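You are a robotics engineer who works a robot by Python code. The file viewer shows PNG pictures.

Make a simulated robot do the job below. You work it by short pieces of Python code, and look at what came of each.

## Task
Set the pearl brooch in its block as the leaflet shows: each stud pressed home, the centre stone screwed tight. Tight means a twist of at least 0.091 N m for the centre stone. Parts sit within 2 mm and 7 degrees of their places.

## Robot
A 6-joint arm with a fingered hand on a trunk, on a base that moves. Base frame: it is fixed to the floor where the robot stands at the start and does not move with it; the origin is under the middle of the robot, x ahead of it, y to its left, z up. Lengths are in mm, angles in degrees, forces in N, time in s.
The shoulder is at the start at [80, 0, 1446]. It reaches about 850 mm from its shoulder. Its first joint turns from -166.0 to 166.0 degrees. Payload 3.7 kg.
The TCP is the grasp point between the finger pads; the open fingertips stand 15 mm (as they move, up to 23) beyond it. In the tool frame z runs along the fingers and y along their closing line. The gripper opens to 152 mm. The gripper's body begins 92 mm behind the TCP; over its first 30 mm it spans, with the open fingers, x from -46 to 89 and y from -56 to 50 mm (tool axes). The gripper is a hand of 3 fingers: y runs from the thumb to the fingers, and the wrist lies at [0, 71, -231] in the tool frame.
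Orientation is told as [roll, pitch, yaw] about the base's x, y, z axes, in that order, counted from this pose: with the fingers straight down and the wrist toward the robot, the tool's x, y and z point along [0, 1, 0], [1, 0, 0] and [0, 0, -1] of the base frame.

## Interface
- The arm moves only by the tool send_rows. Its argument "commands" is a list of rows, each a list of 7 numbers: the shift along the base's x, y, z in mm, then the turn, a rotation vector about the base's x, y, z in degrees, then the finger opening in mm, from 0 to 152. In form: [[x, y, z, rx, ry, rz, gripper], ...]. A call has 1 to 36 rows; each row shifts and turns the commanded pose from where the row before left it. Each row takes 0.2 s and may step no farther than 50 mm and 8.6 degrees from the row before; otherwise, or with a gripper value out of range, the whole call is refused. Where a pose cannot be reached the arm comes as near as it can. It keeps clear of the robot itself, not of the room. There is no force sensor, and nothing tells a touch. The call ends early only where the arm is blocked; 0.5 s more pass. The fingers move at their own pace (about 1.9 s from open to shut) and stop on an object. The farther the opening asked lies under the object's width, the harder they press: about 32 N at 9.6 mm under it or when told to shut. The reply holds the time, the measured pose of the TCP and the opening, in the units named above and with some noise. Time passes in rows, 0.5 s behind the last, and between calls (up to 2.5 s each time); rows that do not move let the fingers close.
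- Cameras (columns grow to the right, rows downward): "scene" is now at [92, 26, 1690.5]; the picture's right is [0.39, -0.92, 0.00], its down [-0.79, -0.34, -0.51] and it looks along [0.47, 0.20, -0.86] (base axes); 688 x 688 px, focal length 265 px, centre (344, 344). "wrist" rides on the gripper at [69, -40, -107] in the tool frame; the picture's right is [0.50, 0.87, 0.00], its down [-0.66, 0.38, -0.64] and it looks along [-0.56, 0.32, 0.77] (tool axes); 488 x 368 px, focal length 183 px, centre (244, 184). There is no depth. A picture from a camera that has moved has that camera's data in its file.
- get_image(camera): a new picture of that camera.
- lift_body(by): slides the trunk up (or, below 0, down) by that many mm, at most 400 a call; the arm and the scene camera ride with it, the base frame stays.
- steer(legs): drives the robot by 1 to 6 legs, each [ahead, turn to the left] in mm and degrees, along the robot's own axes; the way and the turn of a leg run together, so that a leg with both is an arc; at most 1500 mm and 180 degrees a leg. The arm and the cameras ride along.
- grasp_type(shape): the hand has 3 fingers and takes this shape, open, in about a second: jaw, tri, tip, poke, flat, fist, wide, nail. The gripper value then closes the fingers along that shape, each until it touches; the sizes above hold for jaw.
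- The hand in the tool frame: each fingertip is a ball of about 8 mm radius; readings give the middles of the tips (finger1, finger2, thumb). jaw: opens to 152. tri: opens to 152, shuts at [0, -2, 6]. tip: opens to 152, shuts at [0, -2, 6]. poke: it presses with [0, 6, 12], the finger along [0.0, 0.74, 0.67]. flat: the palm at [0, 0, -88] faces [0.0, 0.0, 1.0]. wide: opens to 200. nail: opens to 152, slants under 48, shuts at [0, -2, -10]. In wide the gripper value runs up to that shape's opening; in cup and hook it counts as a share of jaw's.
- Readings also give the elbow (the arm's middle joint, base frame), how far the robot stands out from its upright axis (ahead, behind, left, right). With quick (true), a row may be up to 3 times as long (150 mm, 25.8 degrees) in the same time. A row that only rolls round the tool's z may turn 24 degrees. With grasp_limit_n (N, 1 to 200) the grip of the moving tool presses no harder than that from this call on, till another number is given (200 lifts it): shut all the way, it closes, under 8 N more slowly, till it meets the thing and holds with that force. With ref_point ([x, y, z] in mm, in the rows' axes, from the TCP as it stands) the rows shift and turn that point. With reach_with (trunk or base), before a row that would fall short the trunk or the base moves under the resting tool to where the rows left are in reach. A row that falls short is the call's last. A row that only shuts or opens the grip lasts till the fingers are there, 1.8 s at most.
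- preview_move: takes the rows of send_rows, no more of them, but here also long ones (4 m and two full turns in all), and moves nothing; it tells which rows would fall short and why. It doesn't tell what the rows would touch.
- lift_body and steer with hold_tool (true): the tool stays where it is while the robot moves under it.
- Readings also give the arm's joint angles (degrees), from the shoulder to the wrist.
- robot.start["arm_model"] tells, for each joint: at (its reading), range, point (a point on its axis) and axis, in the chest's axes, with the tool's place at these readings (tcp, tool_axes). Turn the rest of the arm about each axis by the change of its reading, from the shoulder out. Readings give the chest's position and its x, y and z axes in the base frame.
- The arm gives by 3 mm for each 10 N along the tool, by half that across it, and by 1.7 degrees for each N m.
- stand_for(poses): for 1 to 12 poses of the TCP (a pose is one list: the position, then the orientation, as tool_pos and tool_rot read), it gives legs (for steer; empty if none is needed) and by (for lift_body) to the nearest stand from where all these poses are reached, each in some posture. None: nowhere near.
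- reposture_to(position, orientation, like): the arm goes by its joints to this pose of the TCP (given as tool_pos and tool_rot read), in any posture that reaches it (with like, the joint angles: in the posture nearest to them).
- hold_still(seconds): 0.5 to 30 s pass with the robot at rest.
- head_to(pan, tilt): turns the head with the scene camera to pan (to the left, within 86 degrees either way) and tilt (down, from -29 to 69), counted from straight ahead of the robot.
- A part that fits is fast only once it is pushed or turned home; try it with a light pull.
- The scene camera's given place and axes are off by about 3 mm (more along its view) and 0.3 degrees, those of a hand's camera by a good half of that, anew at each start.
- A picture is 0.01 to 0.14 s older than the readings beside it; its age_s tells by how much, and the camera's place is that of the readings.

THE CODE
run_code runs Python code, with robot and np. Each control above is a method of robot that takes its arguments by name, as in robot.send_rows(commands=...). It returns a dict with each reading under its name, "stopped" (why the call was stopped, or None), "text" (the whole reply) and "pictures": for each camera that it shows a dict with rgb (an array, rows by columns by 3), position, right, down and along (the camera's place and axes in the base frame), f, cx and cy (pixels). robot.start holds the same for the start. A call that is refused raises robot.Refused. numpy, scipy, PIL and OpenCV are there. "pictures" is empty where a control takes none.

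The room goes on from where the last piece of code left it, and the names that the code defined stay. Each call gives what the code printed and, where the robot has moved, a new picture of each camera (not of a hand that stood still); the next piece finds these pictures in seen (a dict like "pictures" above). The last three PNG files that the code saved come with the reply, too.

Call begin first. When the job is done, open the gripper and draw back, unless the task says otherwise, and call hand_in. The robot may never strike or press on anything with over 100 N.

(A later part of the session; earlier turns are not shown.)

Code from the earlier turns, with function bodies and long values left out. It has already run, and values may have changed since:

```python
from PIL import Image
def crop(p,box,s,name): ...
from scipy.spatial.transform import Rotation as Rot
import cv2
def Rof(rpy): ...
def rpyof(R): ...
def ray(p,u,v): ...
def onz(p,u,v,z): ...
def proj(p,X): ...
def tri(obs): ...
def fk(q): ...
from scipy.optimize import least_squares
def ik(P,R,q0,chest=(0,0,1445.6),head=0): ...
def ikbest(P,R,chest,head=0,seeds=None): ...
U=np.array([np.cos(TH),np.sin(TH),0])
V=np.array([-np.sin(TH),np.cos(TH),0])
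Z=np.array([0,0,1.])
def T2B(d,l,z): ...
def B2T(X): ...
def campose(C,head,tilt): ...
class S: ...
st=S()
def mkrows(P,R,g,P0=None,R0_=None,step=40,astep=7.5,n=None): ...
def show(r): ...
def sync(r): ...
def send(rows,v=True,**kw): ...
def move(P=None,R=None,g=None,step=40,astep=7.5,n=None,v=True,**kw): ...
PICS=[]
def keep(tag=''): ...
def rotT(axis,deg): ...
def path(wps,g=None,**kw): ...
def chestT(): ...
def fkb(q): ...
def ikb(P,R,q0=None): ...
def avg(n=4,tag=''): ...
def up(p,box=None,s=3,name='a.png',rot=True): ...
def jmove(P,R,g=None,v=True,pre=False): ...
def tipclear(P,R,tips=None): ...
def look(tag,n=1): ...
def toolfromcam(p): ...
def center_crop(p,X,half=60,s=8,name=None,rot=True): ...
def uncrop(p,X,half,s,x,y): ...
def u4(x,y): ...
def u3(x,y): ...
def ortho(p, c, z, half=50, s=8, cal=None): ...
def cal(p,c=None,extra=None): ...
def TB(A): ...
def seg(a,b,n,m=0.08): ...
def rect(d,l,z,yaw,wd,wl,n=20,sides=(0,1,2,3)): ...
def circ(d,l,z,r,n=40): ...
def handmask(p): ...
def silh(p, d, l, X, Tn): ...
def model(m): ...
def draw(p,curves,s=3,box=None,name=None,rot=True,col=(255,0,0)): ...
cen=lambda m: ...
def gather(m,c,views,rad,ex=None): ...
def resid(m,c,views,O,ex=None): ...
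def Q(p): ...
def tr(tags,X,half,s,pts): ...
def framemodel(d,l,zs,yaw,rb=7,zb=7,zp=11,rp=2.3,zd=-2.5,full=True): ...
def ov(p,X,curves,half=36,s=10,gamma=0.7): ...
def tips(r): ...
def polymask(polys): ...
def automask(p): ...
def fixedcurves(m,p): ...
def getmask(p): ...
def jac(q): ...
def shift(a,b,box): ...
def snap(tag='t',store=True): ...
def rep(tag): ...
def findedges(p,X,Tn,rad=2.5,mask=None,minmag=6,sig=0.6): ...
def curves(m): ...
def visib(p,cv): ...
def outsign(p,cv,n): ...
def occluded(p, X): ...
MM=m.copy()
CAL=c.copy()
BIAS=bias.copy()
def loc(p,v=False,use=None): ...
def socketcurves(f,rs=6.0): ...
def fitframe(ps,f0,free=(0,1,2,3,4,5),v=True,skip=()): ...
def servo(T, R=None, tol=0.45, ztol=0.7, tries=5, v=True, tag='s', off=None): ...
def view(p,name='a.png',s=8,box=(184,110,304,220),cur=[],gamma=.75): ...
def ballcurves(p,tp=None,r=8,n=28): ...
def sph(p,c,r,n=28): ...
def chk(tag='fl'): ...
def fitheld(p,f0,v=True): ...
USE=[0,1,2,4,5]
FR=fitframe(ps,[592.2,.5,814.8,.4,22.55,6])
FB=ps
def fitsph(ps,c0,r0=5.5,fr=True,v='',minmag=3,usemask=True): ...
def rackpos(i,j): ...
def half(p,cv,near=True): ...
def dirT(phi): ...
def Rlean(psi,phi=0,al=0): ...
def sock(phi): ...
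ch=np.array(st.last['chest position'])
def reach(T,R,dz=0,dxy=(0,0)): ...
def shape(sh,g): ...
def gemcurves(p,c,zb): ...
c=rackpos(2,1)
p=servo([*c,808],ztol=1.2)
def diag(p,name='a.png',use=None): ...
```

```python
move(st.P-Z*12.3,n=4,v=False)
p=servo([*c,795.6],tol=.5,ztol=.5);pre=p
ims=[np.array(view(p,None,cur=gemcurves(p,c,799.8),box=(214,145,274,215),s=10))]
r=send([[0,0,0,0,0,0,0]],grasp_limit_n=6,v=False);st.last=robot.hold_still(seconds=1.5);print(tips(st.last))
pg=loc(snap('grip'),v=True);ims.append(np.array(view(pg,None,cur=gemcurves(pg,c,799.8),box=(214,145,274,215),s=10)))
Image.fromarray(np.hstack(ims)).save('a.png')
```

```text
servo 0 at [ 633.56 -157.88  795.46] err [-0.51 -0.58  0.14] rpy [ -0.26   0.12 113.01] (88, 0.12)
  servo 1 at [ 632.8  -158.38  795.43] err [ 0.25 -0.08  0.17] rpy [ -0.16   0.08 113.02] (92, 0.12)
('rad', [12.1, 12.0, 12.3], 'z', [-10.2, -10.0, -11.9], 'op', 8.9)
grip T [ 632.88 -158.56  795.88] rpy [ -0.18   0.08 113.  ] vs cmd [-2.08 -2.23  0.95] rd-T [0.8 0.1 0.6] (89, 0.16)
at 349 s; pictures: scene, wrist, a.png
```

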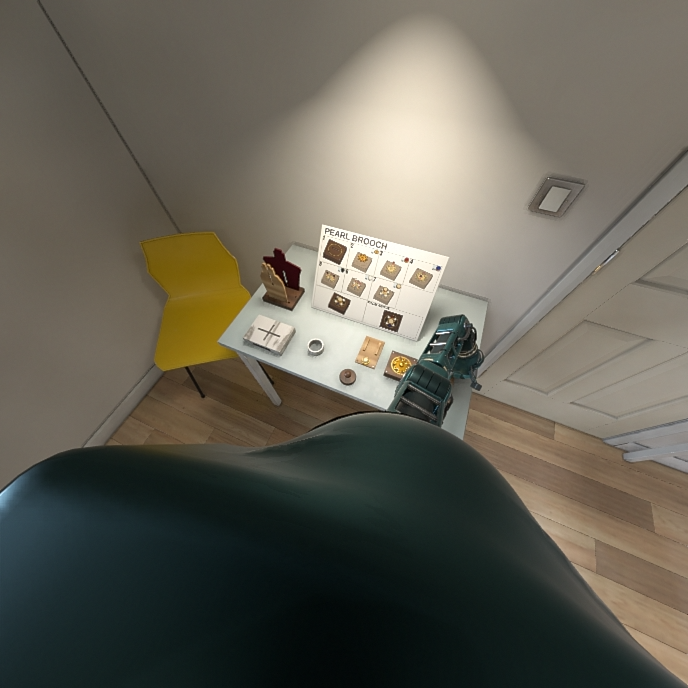

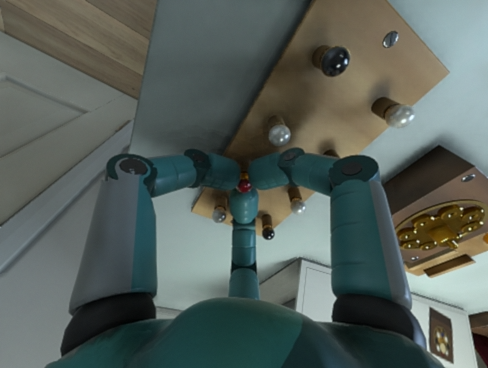

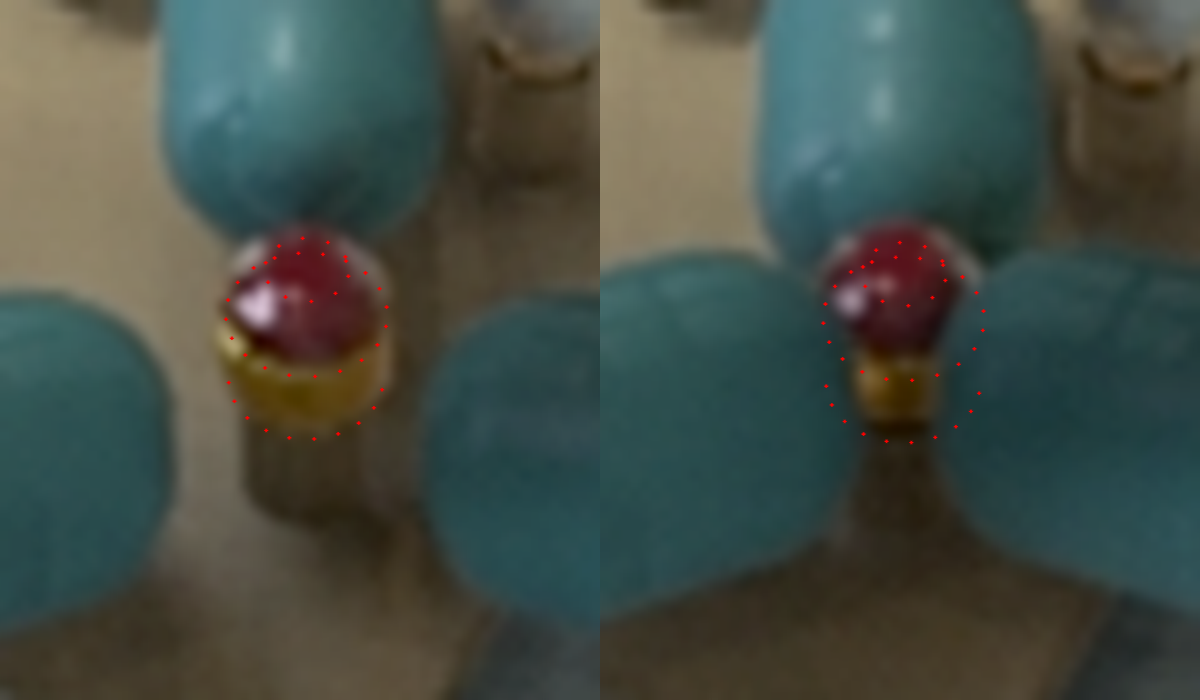

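```python
SB=(214,145,274,215);ims=[]
for dz in (3,4,8):
    r=move(st.P+Z*dz,n=3,v=False);p=loc(look('lift',2),v=True);print(tips(r),shift(pg,p,(238,172,250,194)).round(2))
    ims.append(np.array(view(p,None,box=SB,s=8,gamma=.6)))
Image.fromarray(np.hstack(ims)).save('a.png')
```

```text
lift T [ 632.95 -158.48  798.77] rpy [ -0.21   0.18 113.  ] vs cmd [-2.01 -2.14  0.84] rd-T [0.3 0.1 0.1] (97, 0.08)
('rad', [12.1, 12.0, 12.3], 'z', [-10.2, -10.0, -11.9], 'op', 8.8) [-0.   -0.01]
lift T [ 633.19 -158.38  801.92] rpy [ -0.26   0.08 113.11] vs cmd [-1.77 -2.04 -0.01] rd-T [0.  0.1 1.6] (106, 0.17)
('rad', [12.1, 12.0, 12.3], 'z', [-10.2, -10.0, -11.9], 'op', 8.9) [-0.04  0.24]
lift T [ 633.62 -157.98  810.39] rpy [ -0.27   0.05 113.21] vs cmd [-1.34 -1.64  0.46] rd-T [ 0.  -0.8 -1.2] (118, 0.18)
('rad', [12.1, 12.0, 12.3], 'z', [-10.2, -10.0, -11.9], 'op', 8.9) [-0.36  0.31]
at 355 s; pictures: scene, wrist, a.png
```

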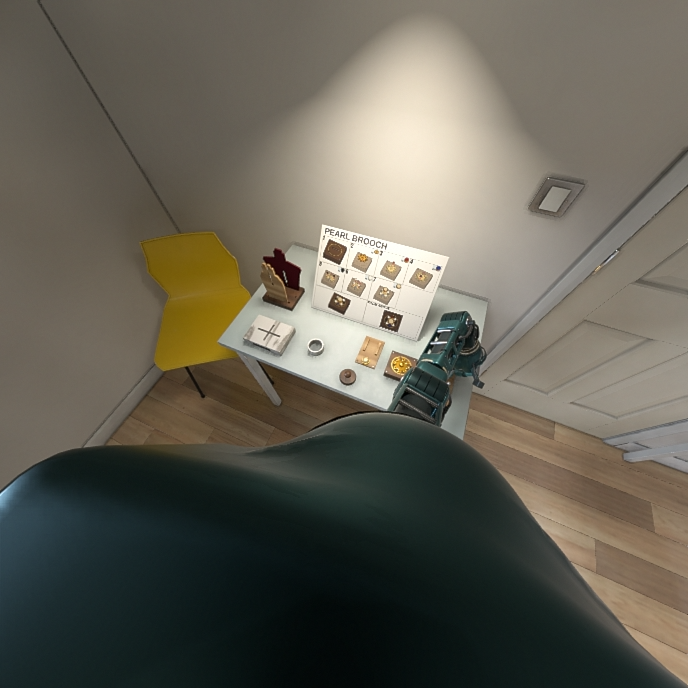

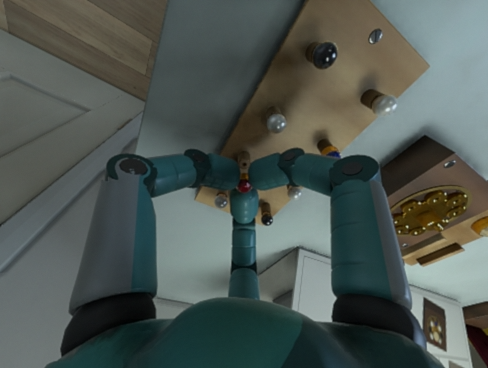

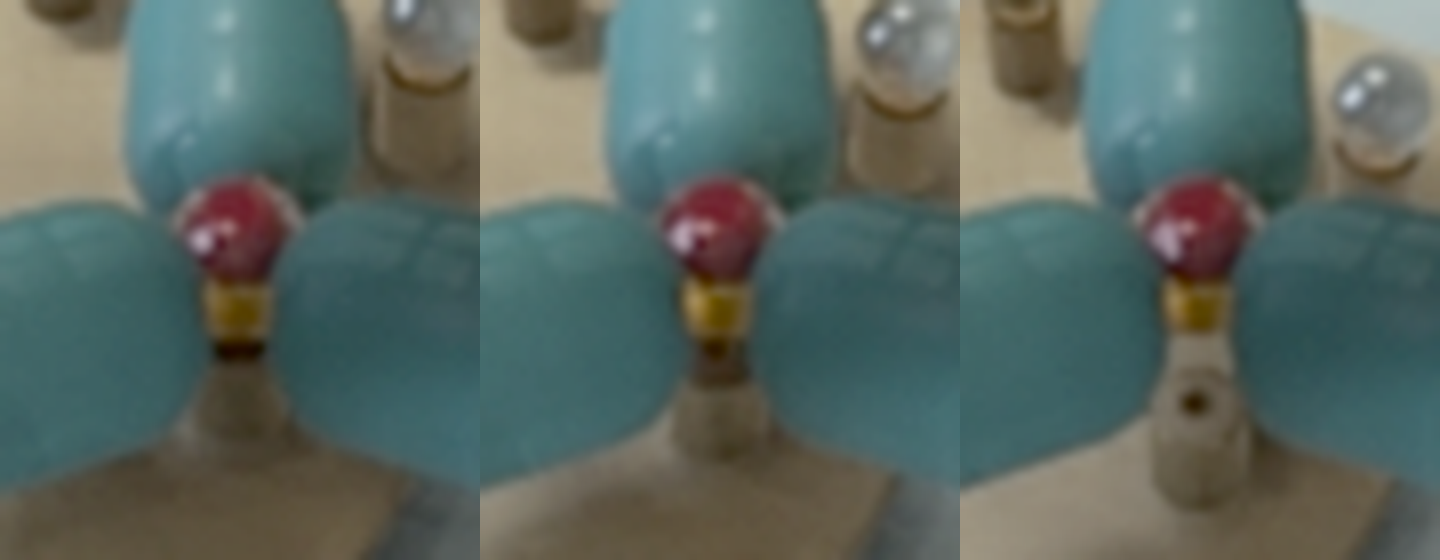

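```python
def holefit(p,c,z,r=3.2,s=10):
    im=ortho(Q(p),c,z,r+2,s).astype(float).sum(2);n=im.shape[0];a=(np.arange(n)+.5)/s-(r+2);D,L=np.meshgrid(-a,-a,indexing='ij');o=np.zeros(2)
    for it in range(4):
        rr=np.hypot(D-o[0],L-o[1]);bg=np.median(im[(rr>2.8)&(rr<4.2)]);w=np.clip(bg*.85-im,0,None)*(rr<2.8)
        if w.sum()==0: return None,0,0
        o=np.array([(w*D).sum(),(w*L).sum()])/w.sum()
    return np.array(c)+o,1-im[rr<1].mean()/bg,im[rr<2.8].max()/bg
print('post hole',holefit(p,c,799.8))
H={}
for phi in range(0,360,45):
    o=[holefit(q,sock(phi),815.0) for q in FB];g=[x[0] for x in o if x[1]>.4 and x[2]<1.2]
    H[phi]=np.mean(g,0) if g else None
    print(phi,sock(phi).round(2),[(x[0].round(2).tolist(),round(x[1],2),round(x[2],2)) for x in o if x[0] is not None].__repr__().replace('np.float64',''))
OFF=pg['R'].T@(TB([*c,799.8])-pg['P']);print('base of stud in tool',OFF)
move(st.P+Z*26,step=10,v=False)
move(T2B(615.5,-40,838),Rlean(66),step=20,v=False)
move(T2B(616,1.5,838),Rlean(60),step=20)
p=loc(look('over',2),v=True);print(shift(pg,p,(238,172,250,194)).round(2));diag(p)
```

```text
post hole (array([ 632.90753736, -157.82889745]), np.float64(0.7668273135863973), np.float64(1.3694915254237288))
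0 [614.57   0.12] [([614.23, 0.49], (0.76), (1.24)), ([614.37, 0.18], (0.87), (1.06)), ([614.0, 0.54], (0.64), (1.92))]
45 [607.99  16.08] [([607.87, 16.15], (0.64), (1.25)), ([607.82, 16.13], (0.79), (1.03)), ([607.65, 16.15], (0.72), (1.17))]
90 [592.06  22.71] [([591.78, 22.73], (0.74), (1.31)), ([591.92, 22.61], (0.73), (1.1)), ([591.95, 22.73], (0.81), (1.05))]
135 [576.1   16.13] [([576.15, 16.17], (0.89), (1.03)), ([576.07, 15.98], (0.58), (1.06)), ([575.94, 16.2], (0.82), (1.04))]
180 [569.47   0.2 ] [([569.45, 0.21], (0.86), (1.02)), ([569.51, 0.04], (0.63), (1.08)), ([568.67, -0.39], (0.85), (1.25))]
225 [576.05 -15.76] [([575.35, -17.08], (0.61), (2.23)), ([576.03, -16.73], (0.62), (1.28)), ([575.28, -15.79], (0.54), (4.88))]
270 [591.99 -22.39] [([591.92, -22.37], (0.81), (1.0)), ([592.07, -23.69], (0.42), (1.61)), ([591.38, -21.95], (0.56), (2.9))]
315 [607.94 -15.81] [([608.02, -15.72], (0.84), (1.05)), ([607.63, -15.89], (0.88), (1.04)), ([607.58, -15.6], (0.68), (1.1))]
base of stud in tool [-0.1833205   0.09884589 -3.9209328 ]
t 358.9 pos [566.5, 240.0, 839.0] rot [-0.2, -0.2, 83.2] open 9.5 q [-6.9, 39.3, 0.0, 48.3, -33.2, -110.4, -58.8] chestz 1357.9 stop None
   err [ 0.1 -2.1  1. ] [ 0.17 -0.22  0.2 ]
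over T [614.01  -0.59 838.66] rpy [-0.05 -0.27 83.28] vs cmd [-1.99 -2.09  0.66] rd-T [ 1.2 -0.2  0.1] (125, 0.06)
[ 2.8  -1.86]
at 360 s; pictures: scene, wrist, a.png
```

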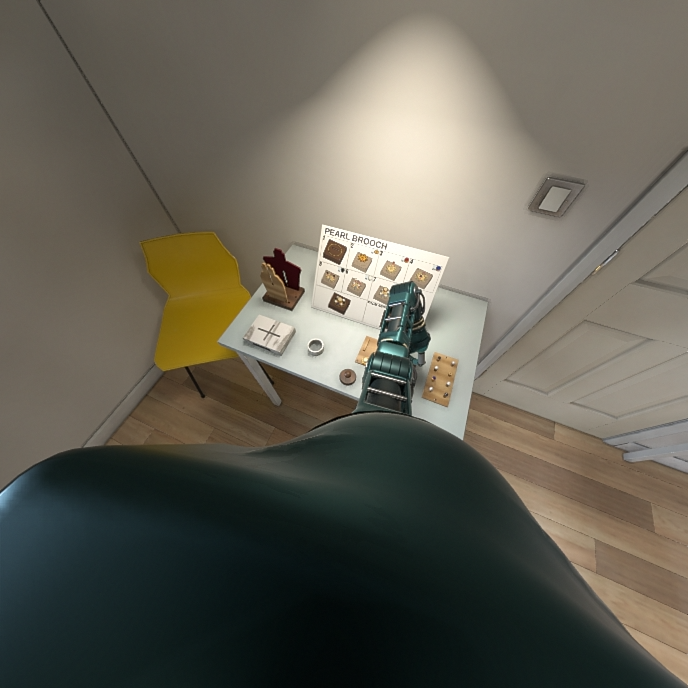

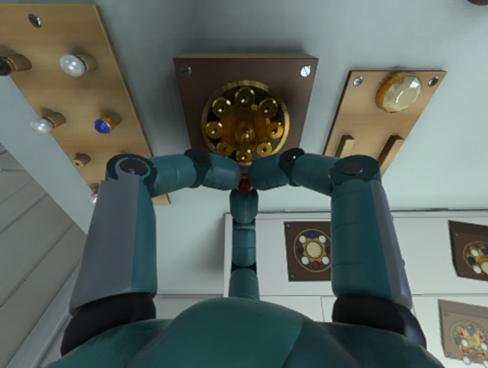

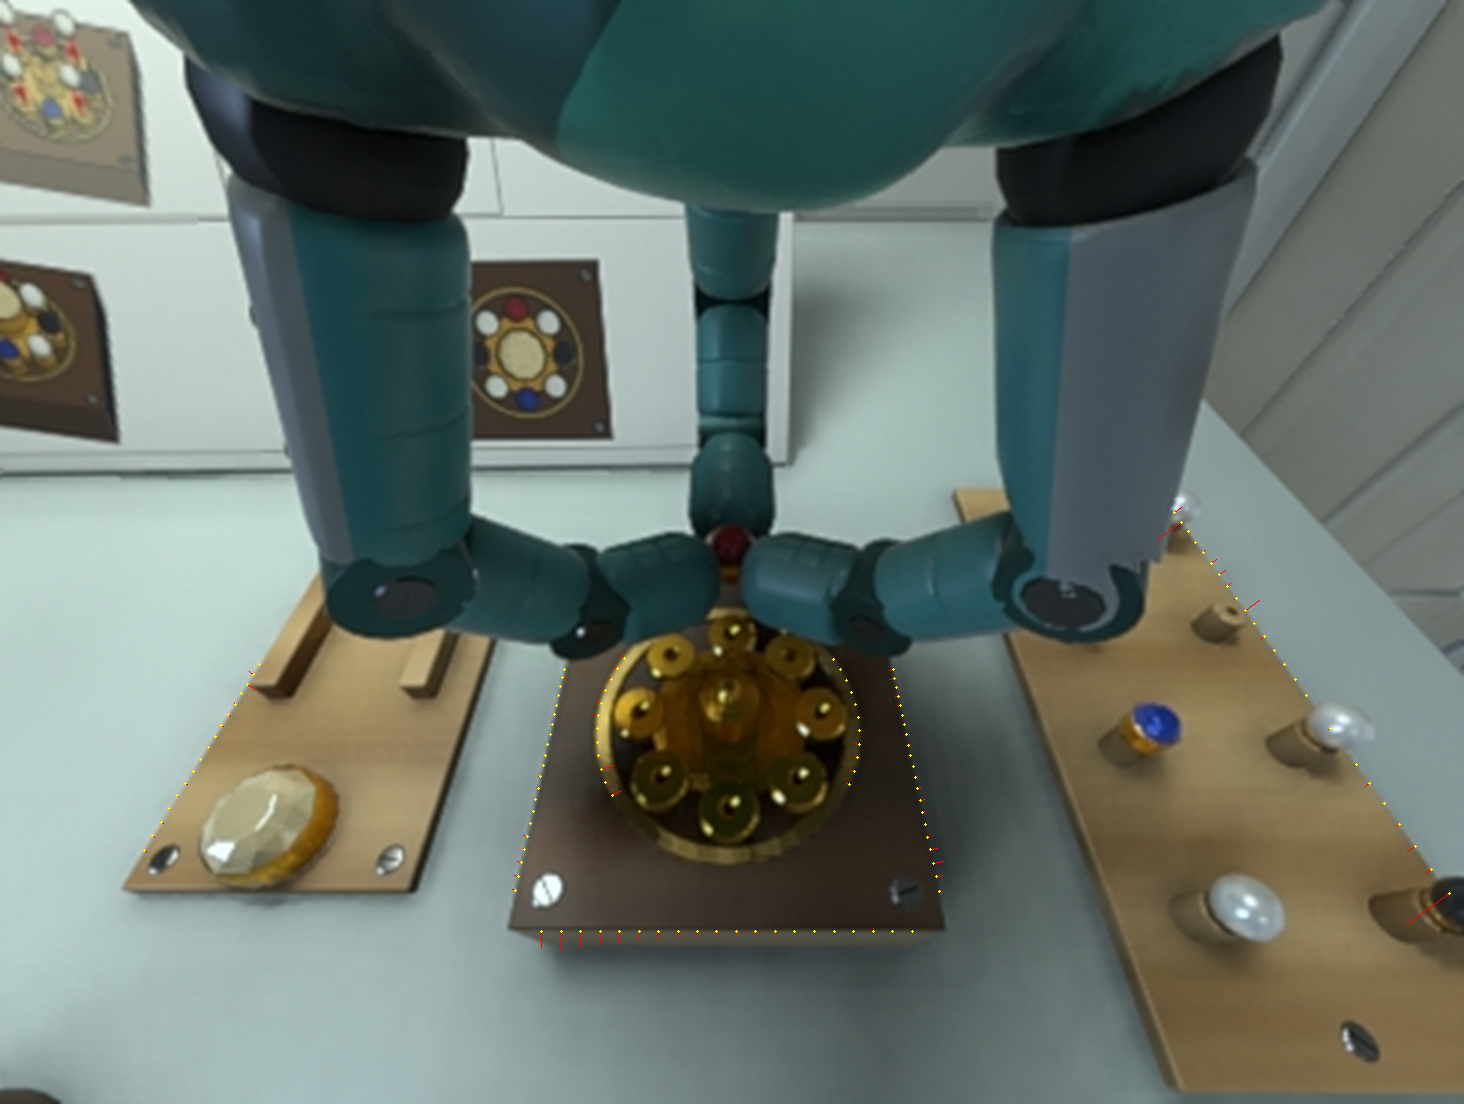

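```python
view(p,'b.png',box=(204,130,284,215),s=10,gamma=.6)
GV=[q for q in PICS if 'ex' in q and q['tag'] in('top1','fr0','fr1','fr2','bl0','bl1','bl2','rk1','rk2','rk3','leaf1','leaf2','fr','fb','rk','over') or q['tag'].startswith('c') and 'ex' in q]
print(len(GV))
def lsq(x):
    # leaflet dark square: centre(3), yaw, lean, side
    R=Rot.from_euler('yz',[x[4],x[3]],degrees=True).as_matrix();K=[x[:3]+R@np.array([0,a,b])*x[5]/2 for a,b in((1,1),(-1,1),(-1,-1),(1,-1))]
    o=[seg(K[i],K[(i+1)%4],14) for i in range(4)];return np.vstack([a[0] for a in o]),np.vstack([a[1] for a in o])
def fitcurve(fn,x0,ps,rads=(2.5,1.5,1.2),vis=None,prior=None):
    x=np.array(x0,float)
    for rad in rads:
        O=[]
        for p_ in ps:
            q=Q(p_);X,T=fn(x);E,n,ok=findedges(q,X,T,rad,getmask(p_))
            if vis: ok&=vis(q,X,T)
            O.append((q,ok,E[ok],n[ok]))
        s=least_squares(lambda y:np.r_[np.concatenate([((proj(q,TB(fn(y)[0][ok]))-E)*n).sum(1) for q,ok,E,n in O]),(y-x0)*(0.02 if prior is None else prior)],x,loss='cauchy',f_scale=.2);x=s.x
    print(x.round(2),len(s.fun),np.median(np.abs(s.fun)).round(3));return x
LQ=fitcurve(lsq,[734.9,86.4,830.5,.9,30.4,67],GV)
# near/right top edges of the stone plate
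def pnear(x): 
    a=seg([x[0],82,x[2]],[x[0]-.3,148,x[2]],20);b=seg([560,x[1]-.25,x[2]],[668,x[1]+.25,x[2]],20);return np.vstack([a[0],b[0]]),np.vstack([a[1],b[1]])
print(MM[12]-MM[15]/2,MM[13]-MM[16]/2)
def screws(x):
    o=[circ(*(MM[:2]+np.array([[np.cos(.0058),-np.sin(.0058)],[np.sin(.0058),np.cos(.0058)]])@[a*x[0],b*x[0]]),x[1],x[2],16) for a in(1,-1) for b in(1,-1)];return np.vstack([a[0] for a in o]),np.vstack([a[1] for a in o])
SC=fitcurve(screws,[38,810,3.2],GV)
draw(Q(p),[lsq(LQ),screws(SC)],name='a.png')
```

```text
37
[738.61  86.15 826.74   1.13  29.95  68.43] 949 0.103
556.3730152817263 78.35783380334104
[ 37.86 809.64   2.64] 1152 0.29
at 360 s; pictures: b.png, a.png
```

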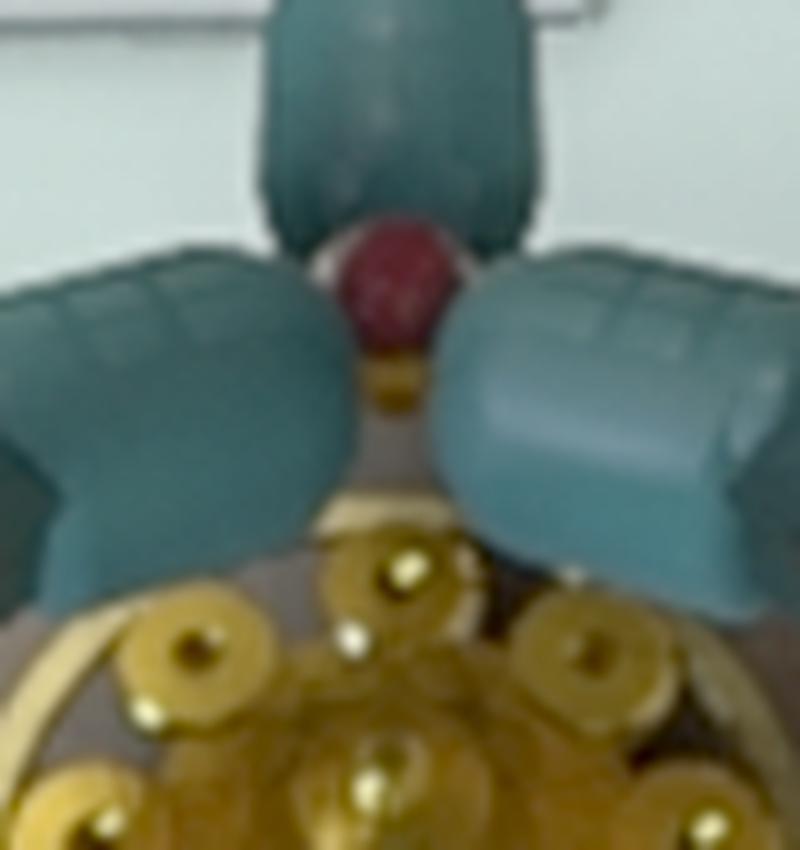

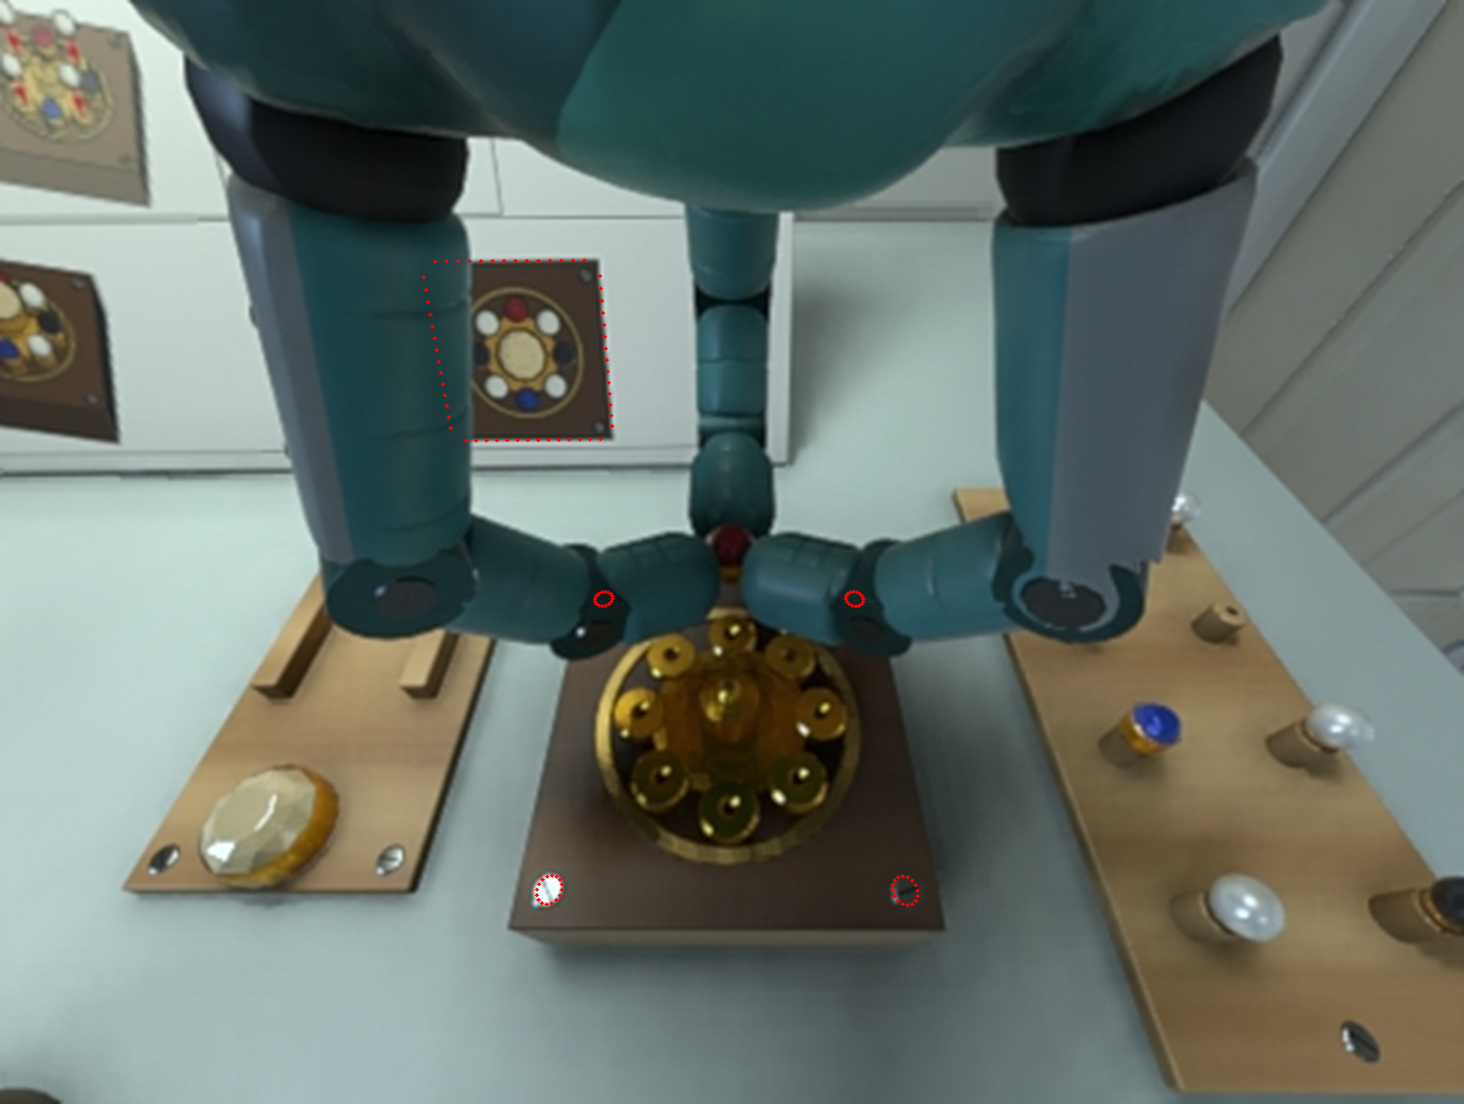

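```python
_curves=curves
def curves(m): return _curves(m)+[(lsq(LQ),None,'leaf')]
_visib=visib;_outsign=outsign
def visib(p,cv): return np.ones(len(cv[0][0]),bool) if cv[2]=='leaf' else _visib(p,cv)
def outsign(p,cv,n): return np.ones(len(n)) if cv[2]=='leaf' else _outsign(p,cv,n)
BIAS=np.r_[BIAS[:7],0.0];USE=[0,1,2,4,5,7]
def loc(p,v=False,use=None):
    e=np.zeros(6);cvs=curves(MM);mask=getmask(p);use=USE if use is None else use
    for rad in (2.5,2,1.5,1.2):
        q=cal(p,CAL,e);XS=[];ES=[];NS=[];BS=[];WS=[]
        for k in use:
            cv=cvs[k];E,n,ok=findedges(q,*cv[0],rad,mask);ok&=visib(q,cv)
            if k in(4,5): ok&=~occluded(q,cv[0][0])
            XS.append(TB(cv[0][0])[ok]);ES.append(E[ok]);NS.append((n*outsign(q,cv,n)[:,None])[ok]);BS.append(np.full(ok.sum(),BIAS[k]));WS.append(np.full(ok.sum(),[1,.6,.8,.6,.7,.7,.6,.7][k]))
        XS,ES,NS=map(np.vstack,(XS,ES,NS));BS=np.concatenate(BS);WS=np.concatenate(WS)
        f=lambda e:((proj(cal(p,CAL,e),XS)-ES)*NS).sum(1)+BS
        sc=.25 if rad<2 else .6
        def g(e):
            r=f(e);return np.r_[WS*np.sign(r)*sc*np.sqrt(np.log1p((r/sc)**2))/.3,e[:3]/.55,e[3:]/.06]
        e=least_squares(g,e,method='lm').x
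    p['ex']=e;p['P'],p['R']=toolfromcam(cal(p,np.zeros(6),e));p['T']=B2T(p['P']);p['fit']=(len(XS),round(float(np.median(np.abs(f(e)))),2))
    if v: print(p['tag'],'T',p['T'].round(2),'rpy',rpyof(p['R']).round(2),'vs cmd',B2T(p['P']-p['cmdP']).round(2),p['fit'])
    return p
FR=np.array([591.9,.2,815.0,0.0,22.45,6.0])
def sock(phi): a=np.radians(phi+FR[3]);return np.array([FR[0]+FR[4]*np.cos(a),FR[1]+FR[4]*np.sin(a)])
def holecurves(z=815.0): return [circ(*sock(k*45),z,2.0,10) for k in range(8)]
loc(p,v=True)
move(st.P+TB([.3,.8,-17]),n=5,v=False)
p=servo([*sock(0),820],tol=.35,ztol=1,tries=7)
view(p,box=(204,130,284,215),s=10,gamma=.6,cur=holecurves()+[circ(*p['T'][:2],p['T'][2]+5.4,5.5,20)])
```

```text
over T [614.06  -0.6  838.63] rpy [-0.05 -0.27 83.26] vs cmd [-1.94 -2.1   0.63] (154, 0.07)
  servo 0 at [614.84   0.73 821.73] err [-0.49 -0.53 -1.73] rpy [ 0.01 -0.21 83.25] (136, 0.08)
  servo 1 at [613.98   0.16 819.51] err [0.37 0.04 0.49] rpy [ 0.03 -0.26 83.29] (131, 0.1)
  servo 2 at [613.97   0.27 819.67] err [ 0.38 -0.07  0.33] rpy [ 0.04 -0.24 83.29] (129, 0.1)
  servo 3 at [613.95   0.24 819.63] err [ 0.4  -0.04  0.37] rpy [ 0.04 -0.24 83.29] (129, 0.12)
  servo 4 at [613.91   0.27 820.57] err [ 0.44 -0.07 -0.57] rpy [ 0.   -0.21 83.28] (129, 0.09)
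  servo 5 at [614.39  -0.75 820.43] err [-0.04  0.95 -0.43] rpy [-0.07 -0.29 83.28] (130, 0.07)
  servo 6 at [615.08   0.71 820.45] err [-0.73 -0.51 -0.45] rpy [-0.01 -0.23 83.23] (129, 0.06)
  servo 7 at [613.87   0.19 820.12] err [ 0.48  0.01 -0.12] rpy [ 0.07 -0.18 83.25] (126, 0.1)
at 368 s; pictures: scene, wrist, a.png
```

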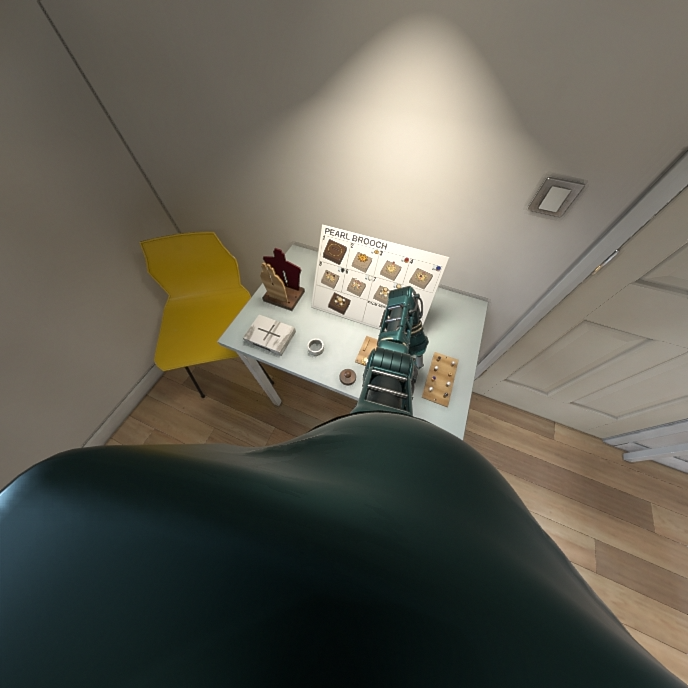

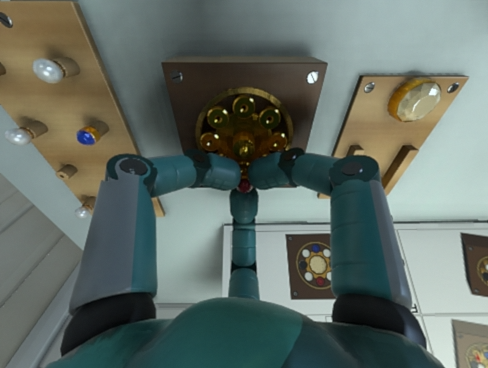

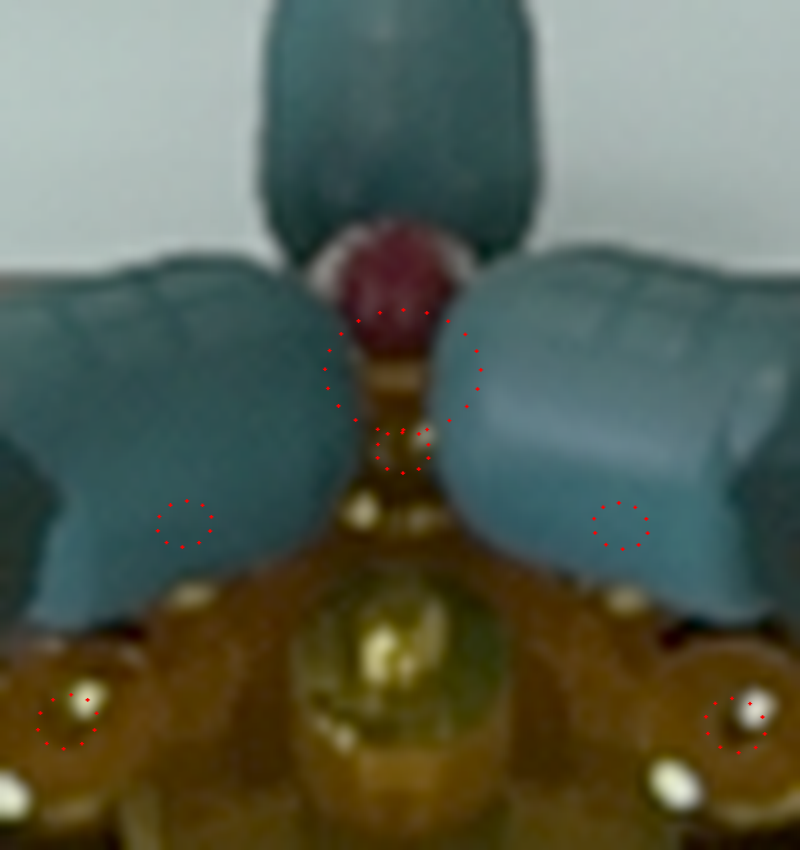

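```python
def gempos(p,kind):
    im=p['rgb'][170:205,228:260].astype(float);r,g,b=im[...,0],im[...,1],im[...,2]
    w=np.clip((r-g)/(r+g+b+20)-.08,0,.1)*(b>.75*g) if kind=='red' else np.clip((b-g)/(r+g+b+20)-.08,0,.1)
    y,x=np.mgrid[170:205,228:260]+.5;return np.array([(w*x).sum(),(w*y).sum()])/w.sum()
def stepdown(n,dz,track,lat=(0,0),maxlag=2.5,ims=None,box=(214,145,274,215)):
    global p
    for k in range(n):
        move(st.P+TB([lat[0] if k==0 else 0,lat[1] if k==0 else 0,-dz]),n=2,v=False);p=loc(snap('ins'));lag=p['T'][2]-B2T(st.P)[2]
        print(p['T'].round(2),'lag',lag.round(2),'part',np.round(track(p),2),'op',st.last['opening'],p['fit'])
        if ims is not None: ims.append(np.array(view(p,None,box=box,s=5,gamma=.55)))
        if lag>maxlag: break
def sheet(ims,name='a.png',w=4):
    ims=list(ims)
    while len(ims)%w and len(ims)>w: ims.append(ims[0]*0)
    Image.fromarray(np.vstack([np.hstack(ims[i:i+w]) for i in range(0,len(ims),w)])).save(name)
print(gempos(p,'red'),'lag',p['T'][2]-B2T(st.P)[2]);ims=[]
stepdown(2,1.8,lambda p:gempos(p,'red'),lat=(.3,-.3),ims=ims)
stepdown(4,1.3,lambda p:gempos(p,'red'),ims=ims)
sheet(ims,w=3)
```

```text
[244.55388385 186.37675392] lag 1.050824630594093
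[614.67  -0.63 818.08] lag 0.81 part [244.52 186.32] op 9.4 (132, 0.08)
[615.64  -0.23 816.26] lag 0.79 part [244.51 186.43] op 8.9 (131, 0.1)
[614.57  -0.64 815.18] lag 1.01 part [244.37 186.57] op 8.7 (132, 0.09)
[614.65  -0.61 814.15] lag 1.28 part [244.51 186.46] op 8.7 (135, 0.08)
[614.71  -0.61 813.04] lag 1.47 part [244.36 186.74] op 8.7 (133, 0.09)
[614.63  -0.66 810.91] lag 0.64 part [244.64 186.42] op 8.8 (134, 0.06)
at 373 s; pictures: scene, wrist, a.png
```

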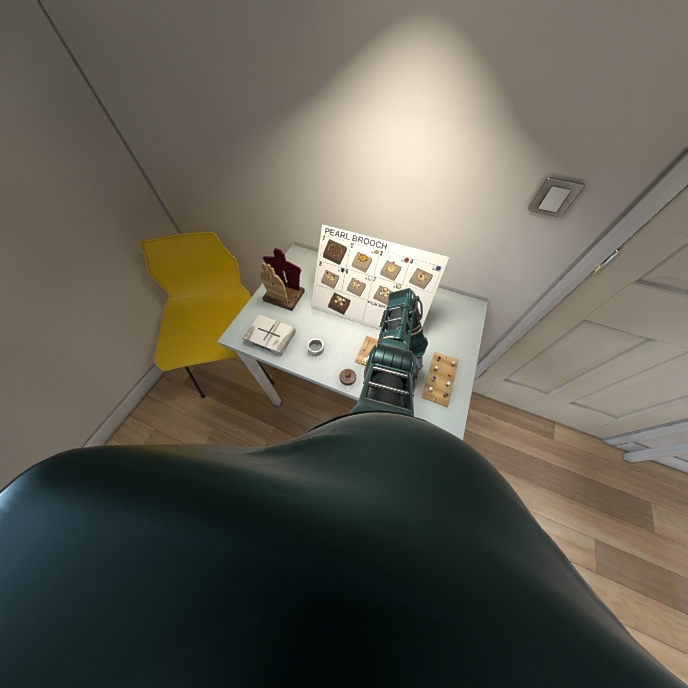

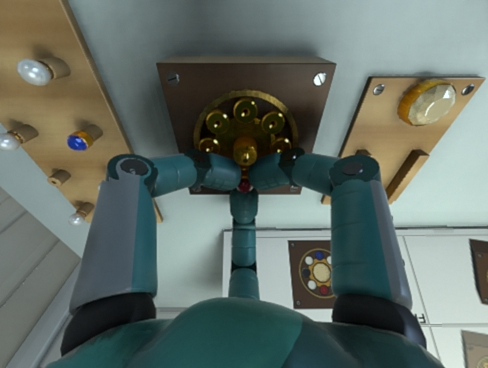

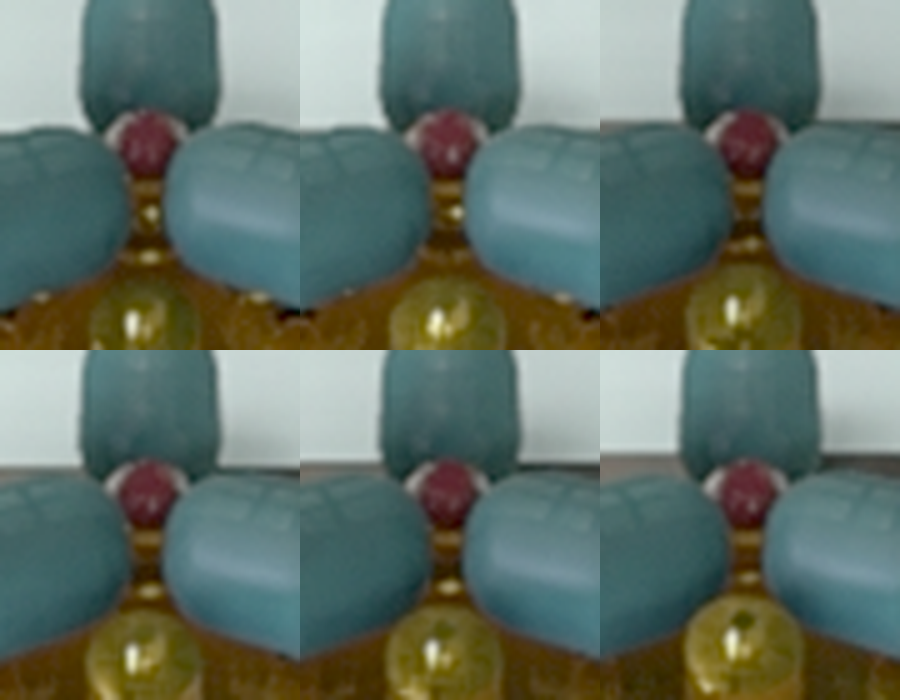

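```python
ims=[]
stepdown(5,1.2,lambda p:gempos(p,'red'),ims=ims,maxlag=3.5)
sheet(ims,w=3)
```

```text
[614.68  -0.7  810.55] lag 1.48 part [244.63 186.97] op 9.0 (131, 0.08)
[614.7   -0.65 810.52] lag 2.65 part [244.48 186.8 ] op 9.0 (132, 0.09)
[614.76  -0.67 810.23] lag 3.56 part [244.69 187.09] op 9.7 (130, 0.09)
at 376 s; pictures: scene, wrist, a.png
```

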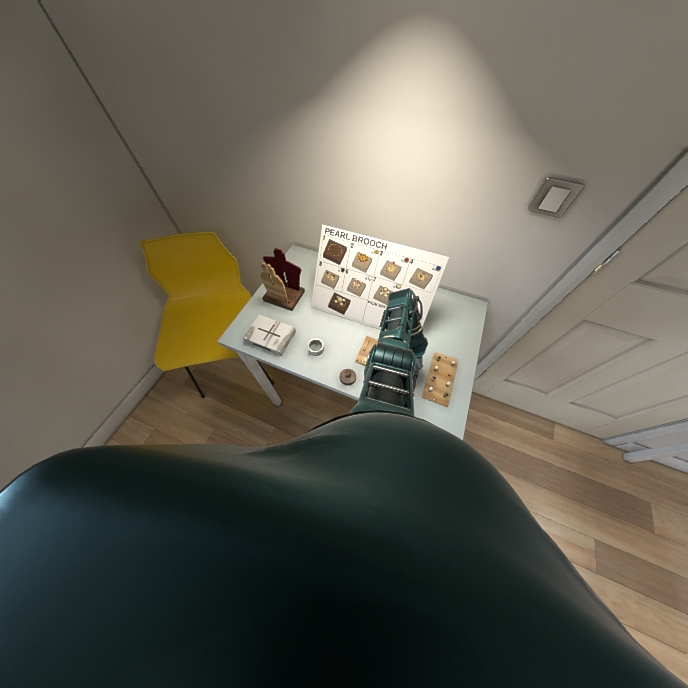

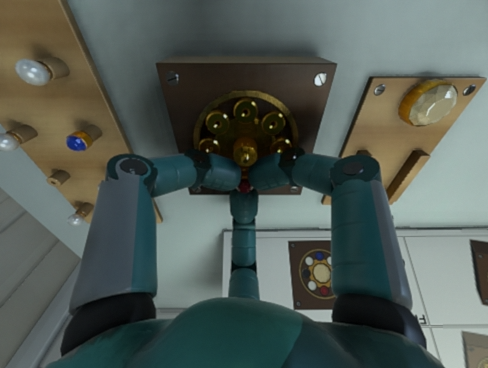

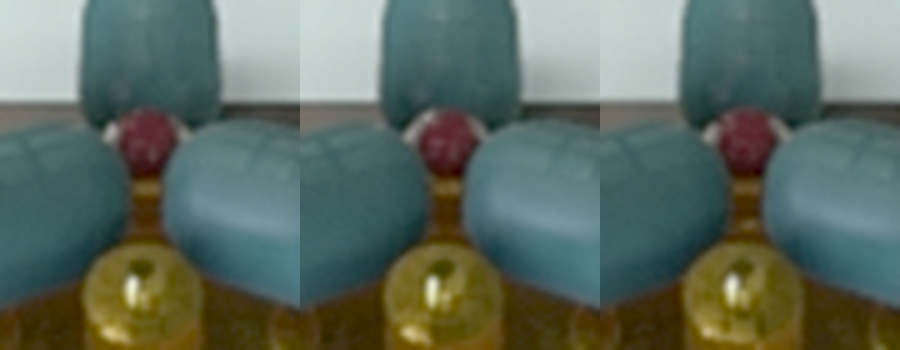

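```python
move(st.P+Z*2.3,n=2,v=False)
send([[0,0,0,0,0,0,19]],v=False);p=loc(snap('rel'),v=True);print(tips(st.last),gempos(p,'red'))
ims=[np.array(view(p,None,box=(209,140,279,215),s=7,gamma=.55,cur=gemcurves(p,sock(0),815)))]
move(st.P+Z*22,n=5,v=False)
send([[0,0,0,0,0,0,70]],v=False,grasp_limit_n=200)
ps=[]
for T,psi in (((605,0,836),75),((605,-20,836),150)):
    move(TB(T),Rlean(psi),v=False);q=loc(look('chk',3),v=True);ps.append(q)
sheet([ov(q,[*sock(0),819],cs(q),20,12,.6) for cs in (lambda q:gemcurves(q,sock(0),815)+[circ(*sock(0),815,6,24)],lambda q:[]) for q in ps],w=2)
sheet(ims,'b.png')
```

```text
rel T [615.28   0.7  810.3 ] rpy [-0.03 -0.24 83.27] vs cmd [-1.49 -1.    1.33] (133, 0.08)
('rad', [16.1, 16.5, 16.1], 'z', [-11.4, -11.3, -11.1], 'op', 18.0) [243.10435074 184.72692309]
chk T [603.03  -2.59 837.  ] rpy [-0.11 -0.08 98.19] vs cmd [-1.97 -2.59  1.  ] (183, 0.07)
chk T [603.66 -21.43 837.47] rpy [ -0.28   0.26 172.85] vs cmd [-1.34 -1.43  1.47] (205, 0.1)
at 387 s; pictures: scene, wrist, a.png, b.png
```

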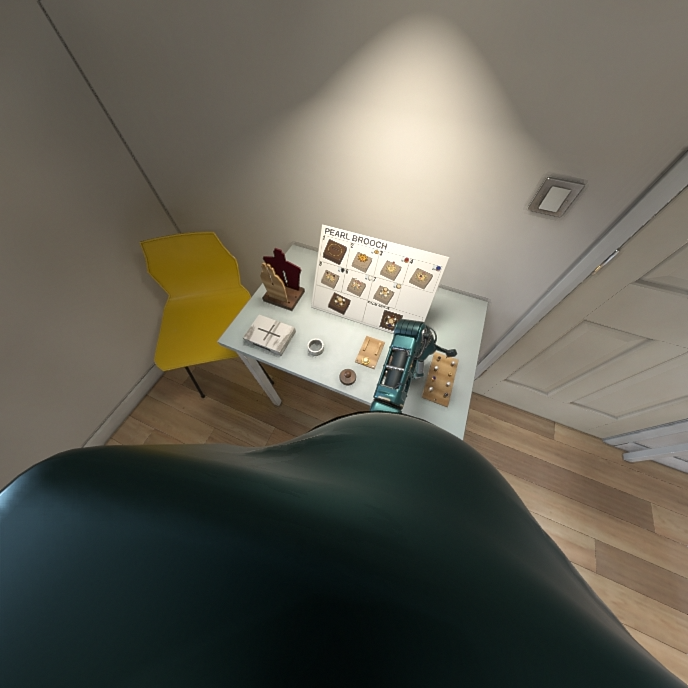

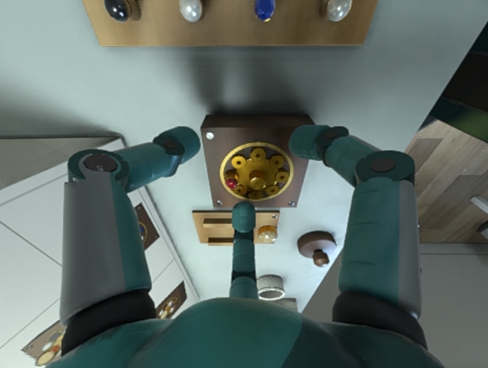

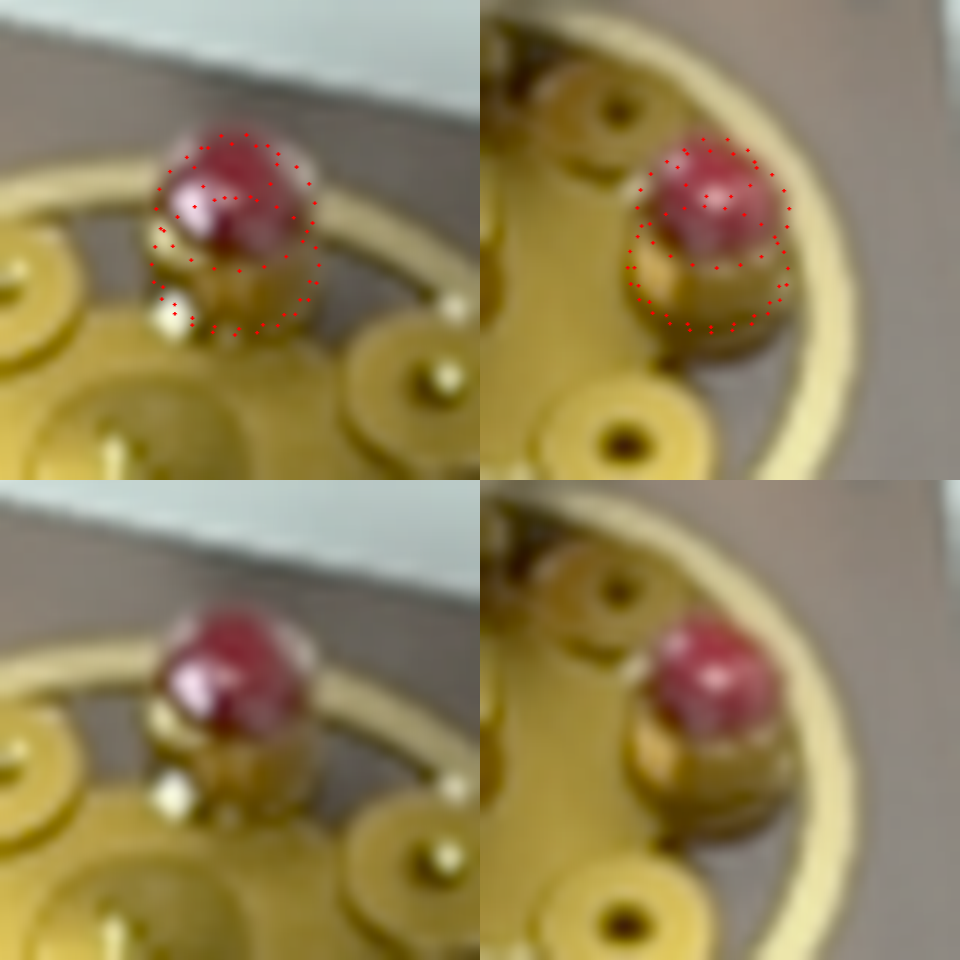

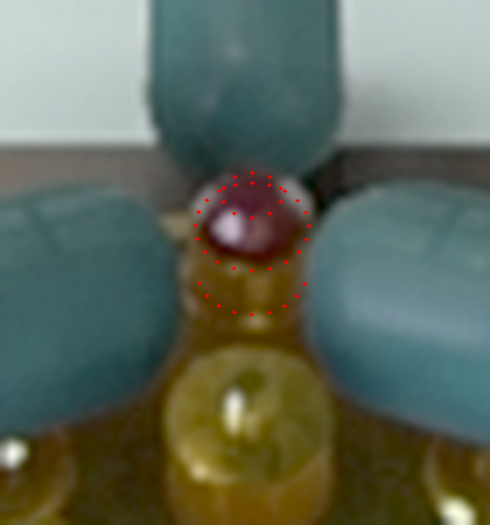

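```python
before=ps
move(T2B(600,0,860),Rlean(120),v=False)
shape('jaw',0)
def press(c,z0,maxlag=8.5,step=1.4,n=14):
    global p
    move(T2B(c[0]+1.2,c[1]+1.2,z0+6),v=False,step=15);move(T2B(c[0]+1.2,c[1]+1.2,z0),v=False,n=2)
    p=servo([*c,z0+1],tol=.6,ztol=1.5,v=False);l0=p['T'][2]-B2T(st.P)[2];print('start',p['T'].round(1),'lag0',l0.round(1));log=[]
    for k in range(n):
        r=move(st.P-Z*step,n=2,v=False);p=loc(snap('press'));lag=p['T'][2]-B2T(st.P)[2];t=np.array(r['fingertips'])
        print('  ',p['T'].round(2),'lag',lag.round(2),tips(r)[1:],p['fit']);log.append(p)
        if lag>maxlag: break
    st.last=robot.hold_still(seconds=.8);p=loc(snap('press'));print('   held',p['T'].round(2))
    move(st.P+Z*(lag+12),n=6,v=False);return log
log=press(sock(0),843)
sheet([np.array(view(q,None,box=(204,125,284,205),s=4,gamma=.55)) for q in log[::2]])
```

```text
start [614.7  -0.3 843.5] lag0 1.8
   [614.95  -0.08 841.74] lag 1.46 ([6.0, 6.0, 6.0], 'z', [5.2, 5.8, 6.1], 'op', 0.1) (133, 0.05)
   [614.91  -0.18 840.53] lag 1.64 ([6.0, 6.0, 6.0], 'z', [5.2, 5.8, 6.1], 'op', 0.1) (142, 0.07)
   [615.05   0.05 838.37] lag 0.88 ([6.0, 6.0, 6.0], 'z', [5.2, 5.8, 6.1], 'op', 0.1) (130, 0.06)
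   [614.61   0.65 837.91] lag 1.83 ([6.8, 6.6, 6.0], 'z', [6.1, 6.8, 6.1], 'op', 0.1) (141, 0.06)
   [614.54   1.05 837.54] lag 2.85 ([6.8, 6.2, 6.0], 'z', [6.1, 6.3, 6.1], 'op', 0.1) (134, 0.06)
   [614.59   1.04 837.5 ] lag 4.21 ([6.8, 6.2, 6.0], 'z', [6.1, 6.3, 6.1], 'op', 0.1) (132, 0.05)
   [614.44   0.95 837.55] lag 5.66 ([6.8, 6.2, 6.0], 'z', [6.1, 6.3, 6.1], 'op', 0.1) (140, 0.05)
   [614.5    1.04 837.54] lag 7.06 ([6.8, 6.2, 6.0], 'z', [6.1, 6.3, 6.1], 'op', 0.1) (140, 0.07)
   [614.49   1.09 837.49] lag 8.4 ([6.8, 6.2, 6.0], 'z', [6.1, 6.3, 6.1], 'op', 0.1) (141, 0.07)
   [614.63   1.2  837.29] lag 9.61 ([6.8, 6.2, 6.0], 'z', [6.1, 6.3, 6.1], 'op', 0.1) (133, 0.07)
   held [614.66   1.2  837.23]
at 407 s; pictures: scene, wrist, a.png
```

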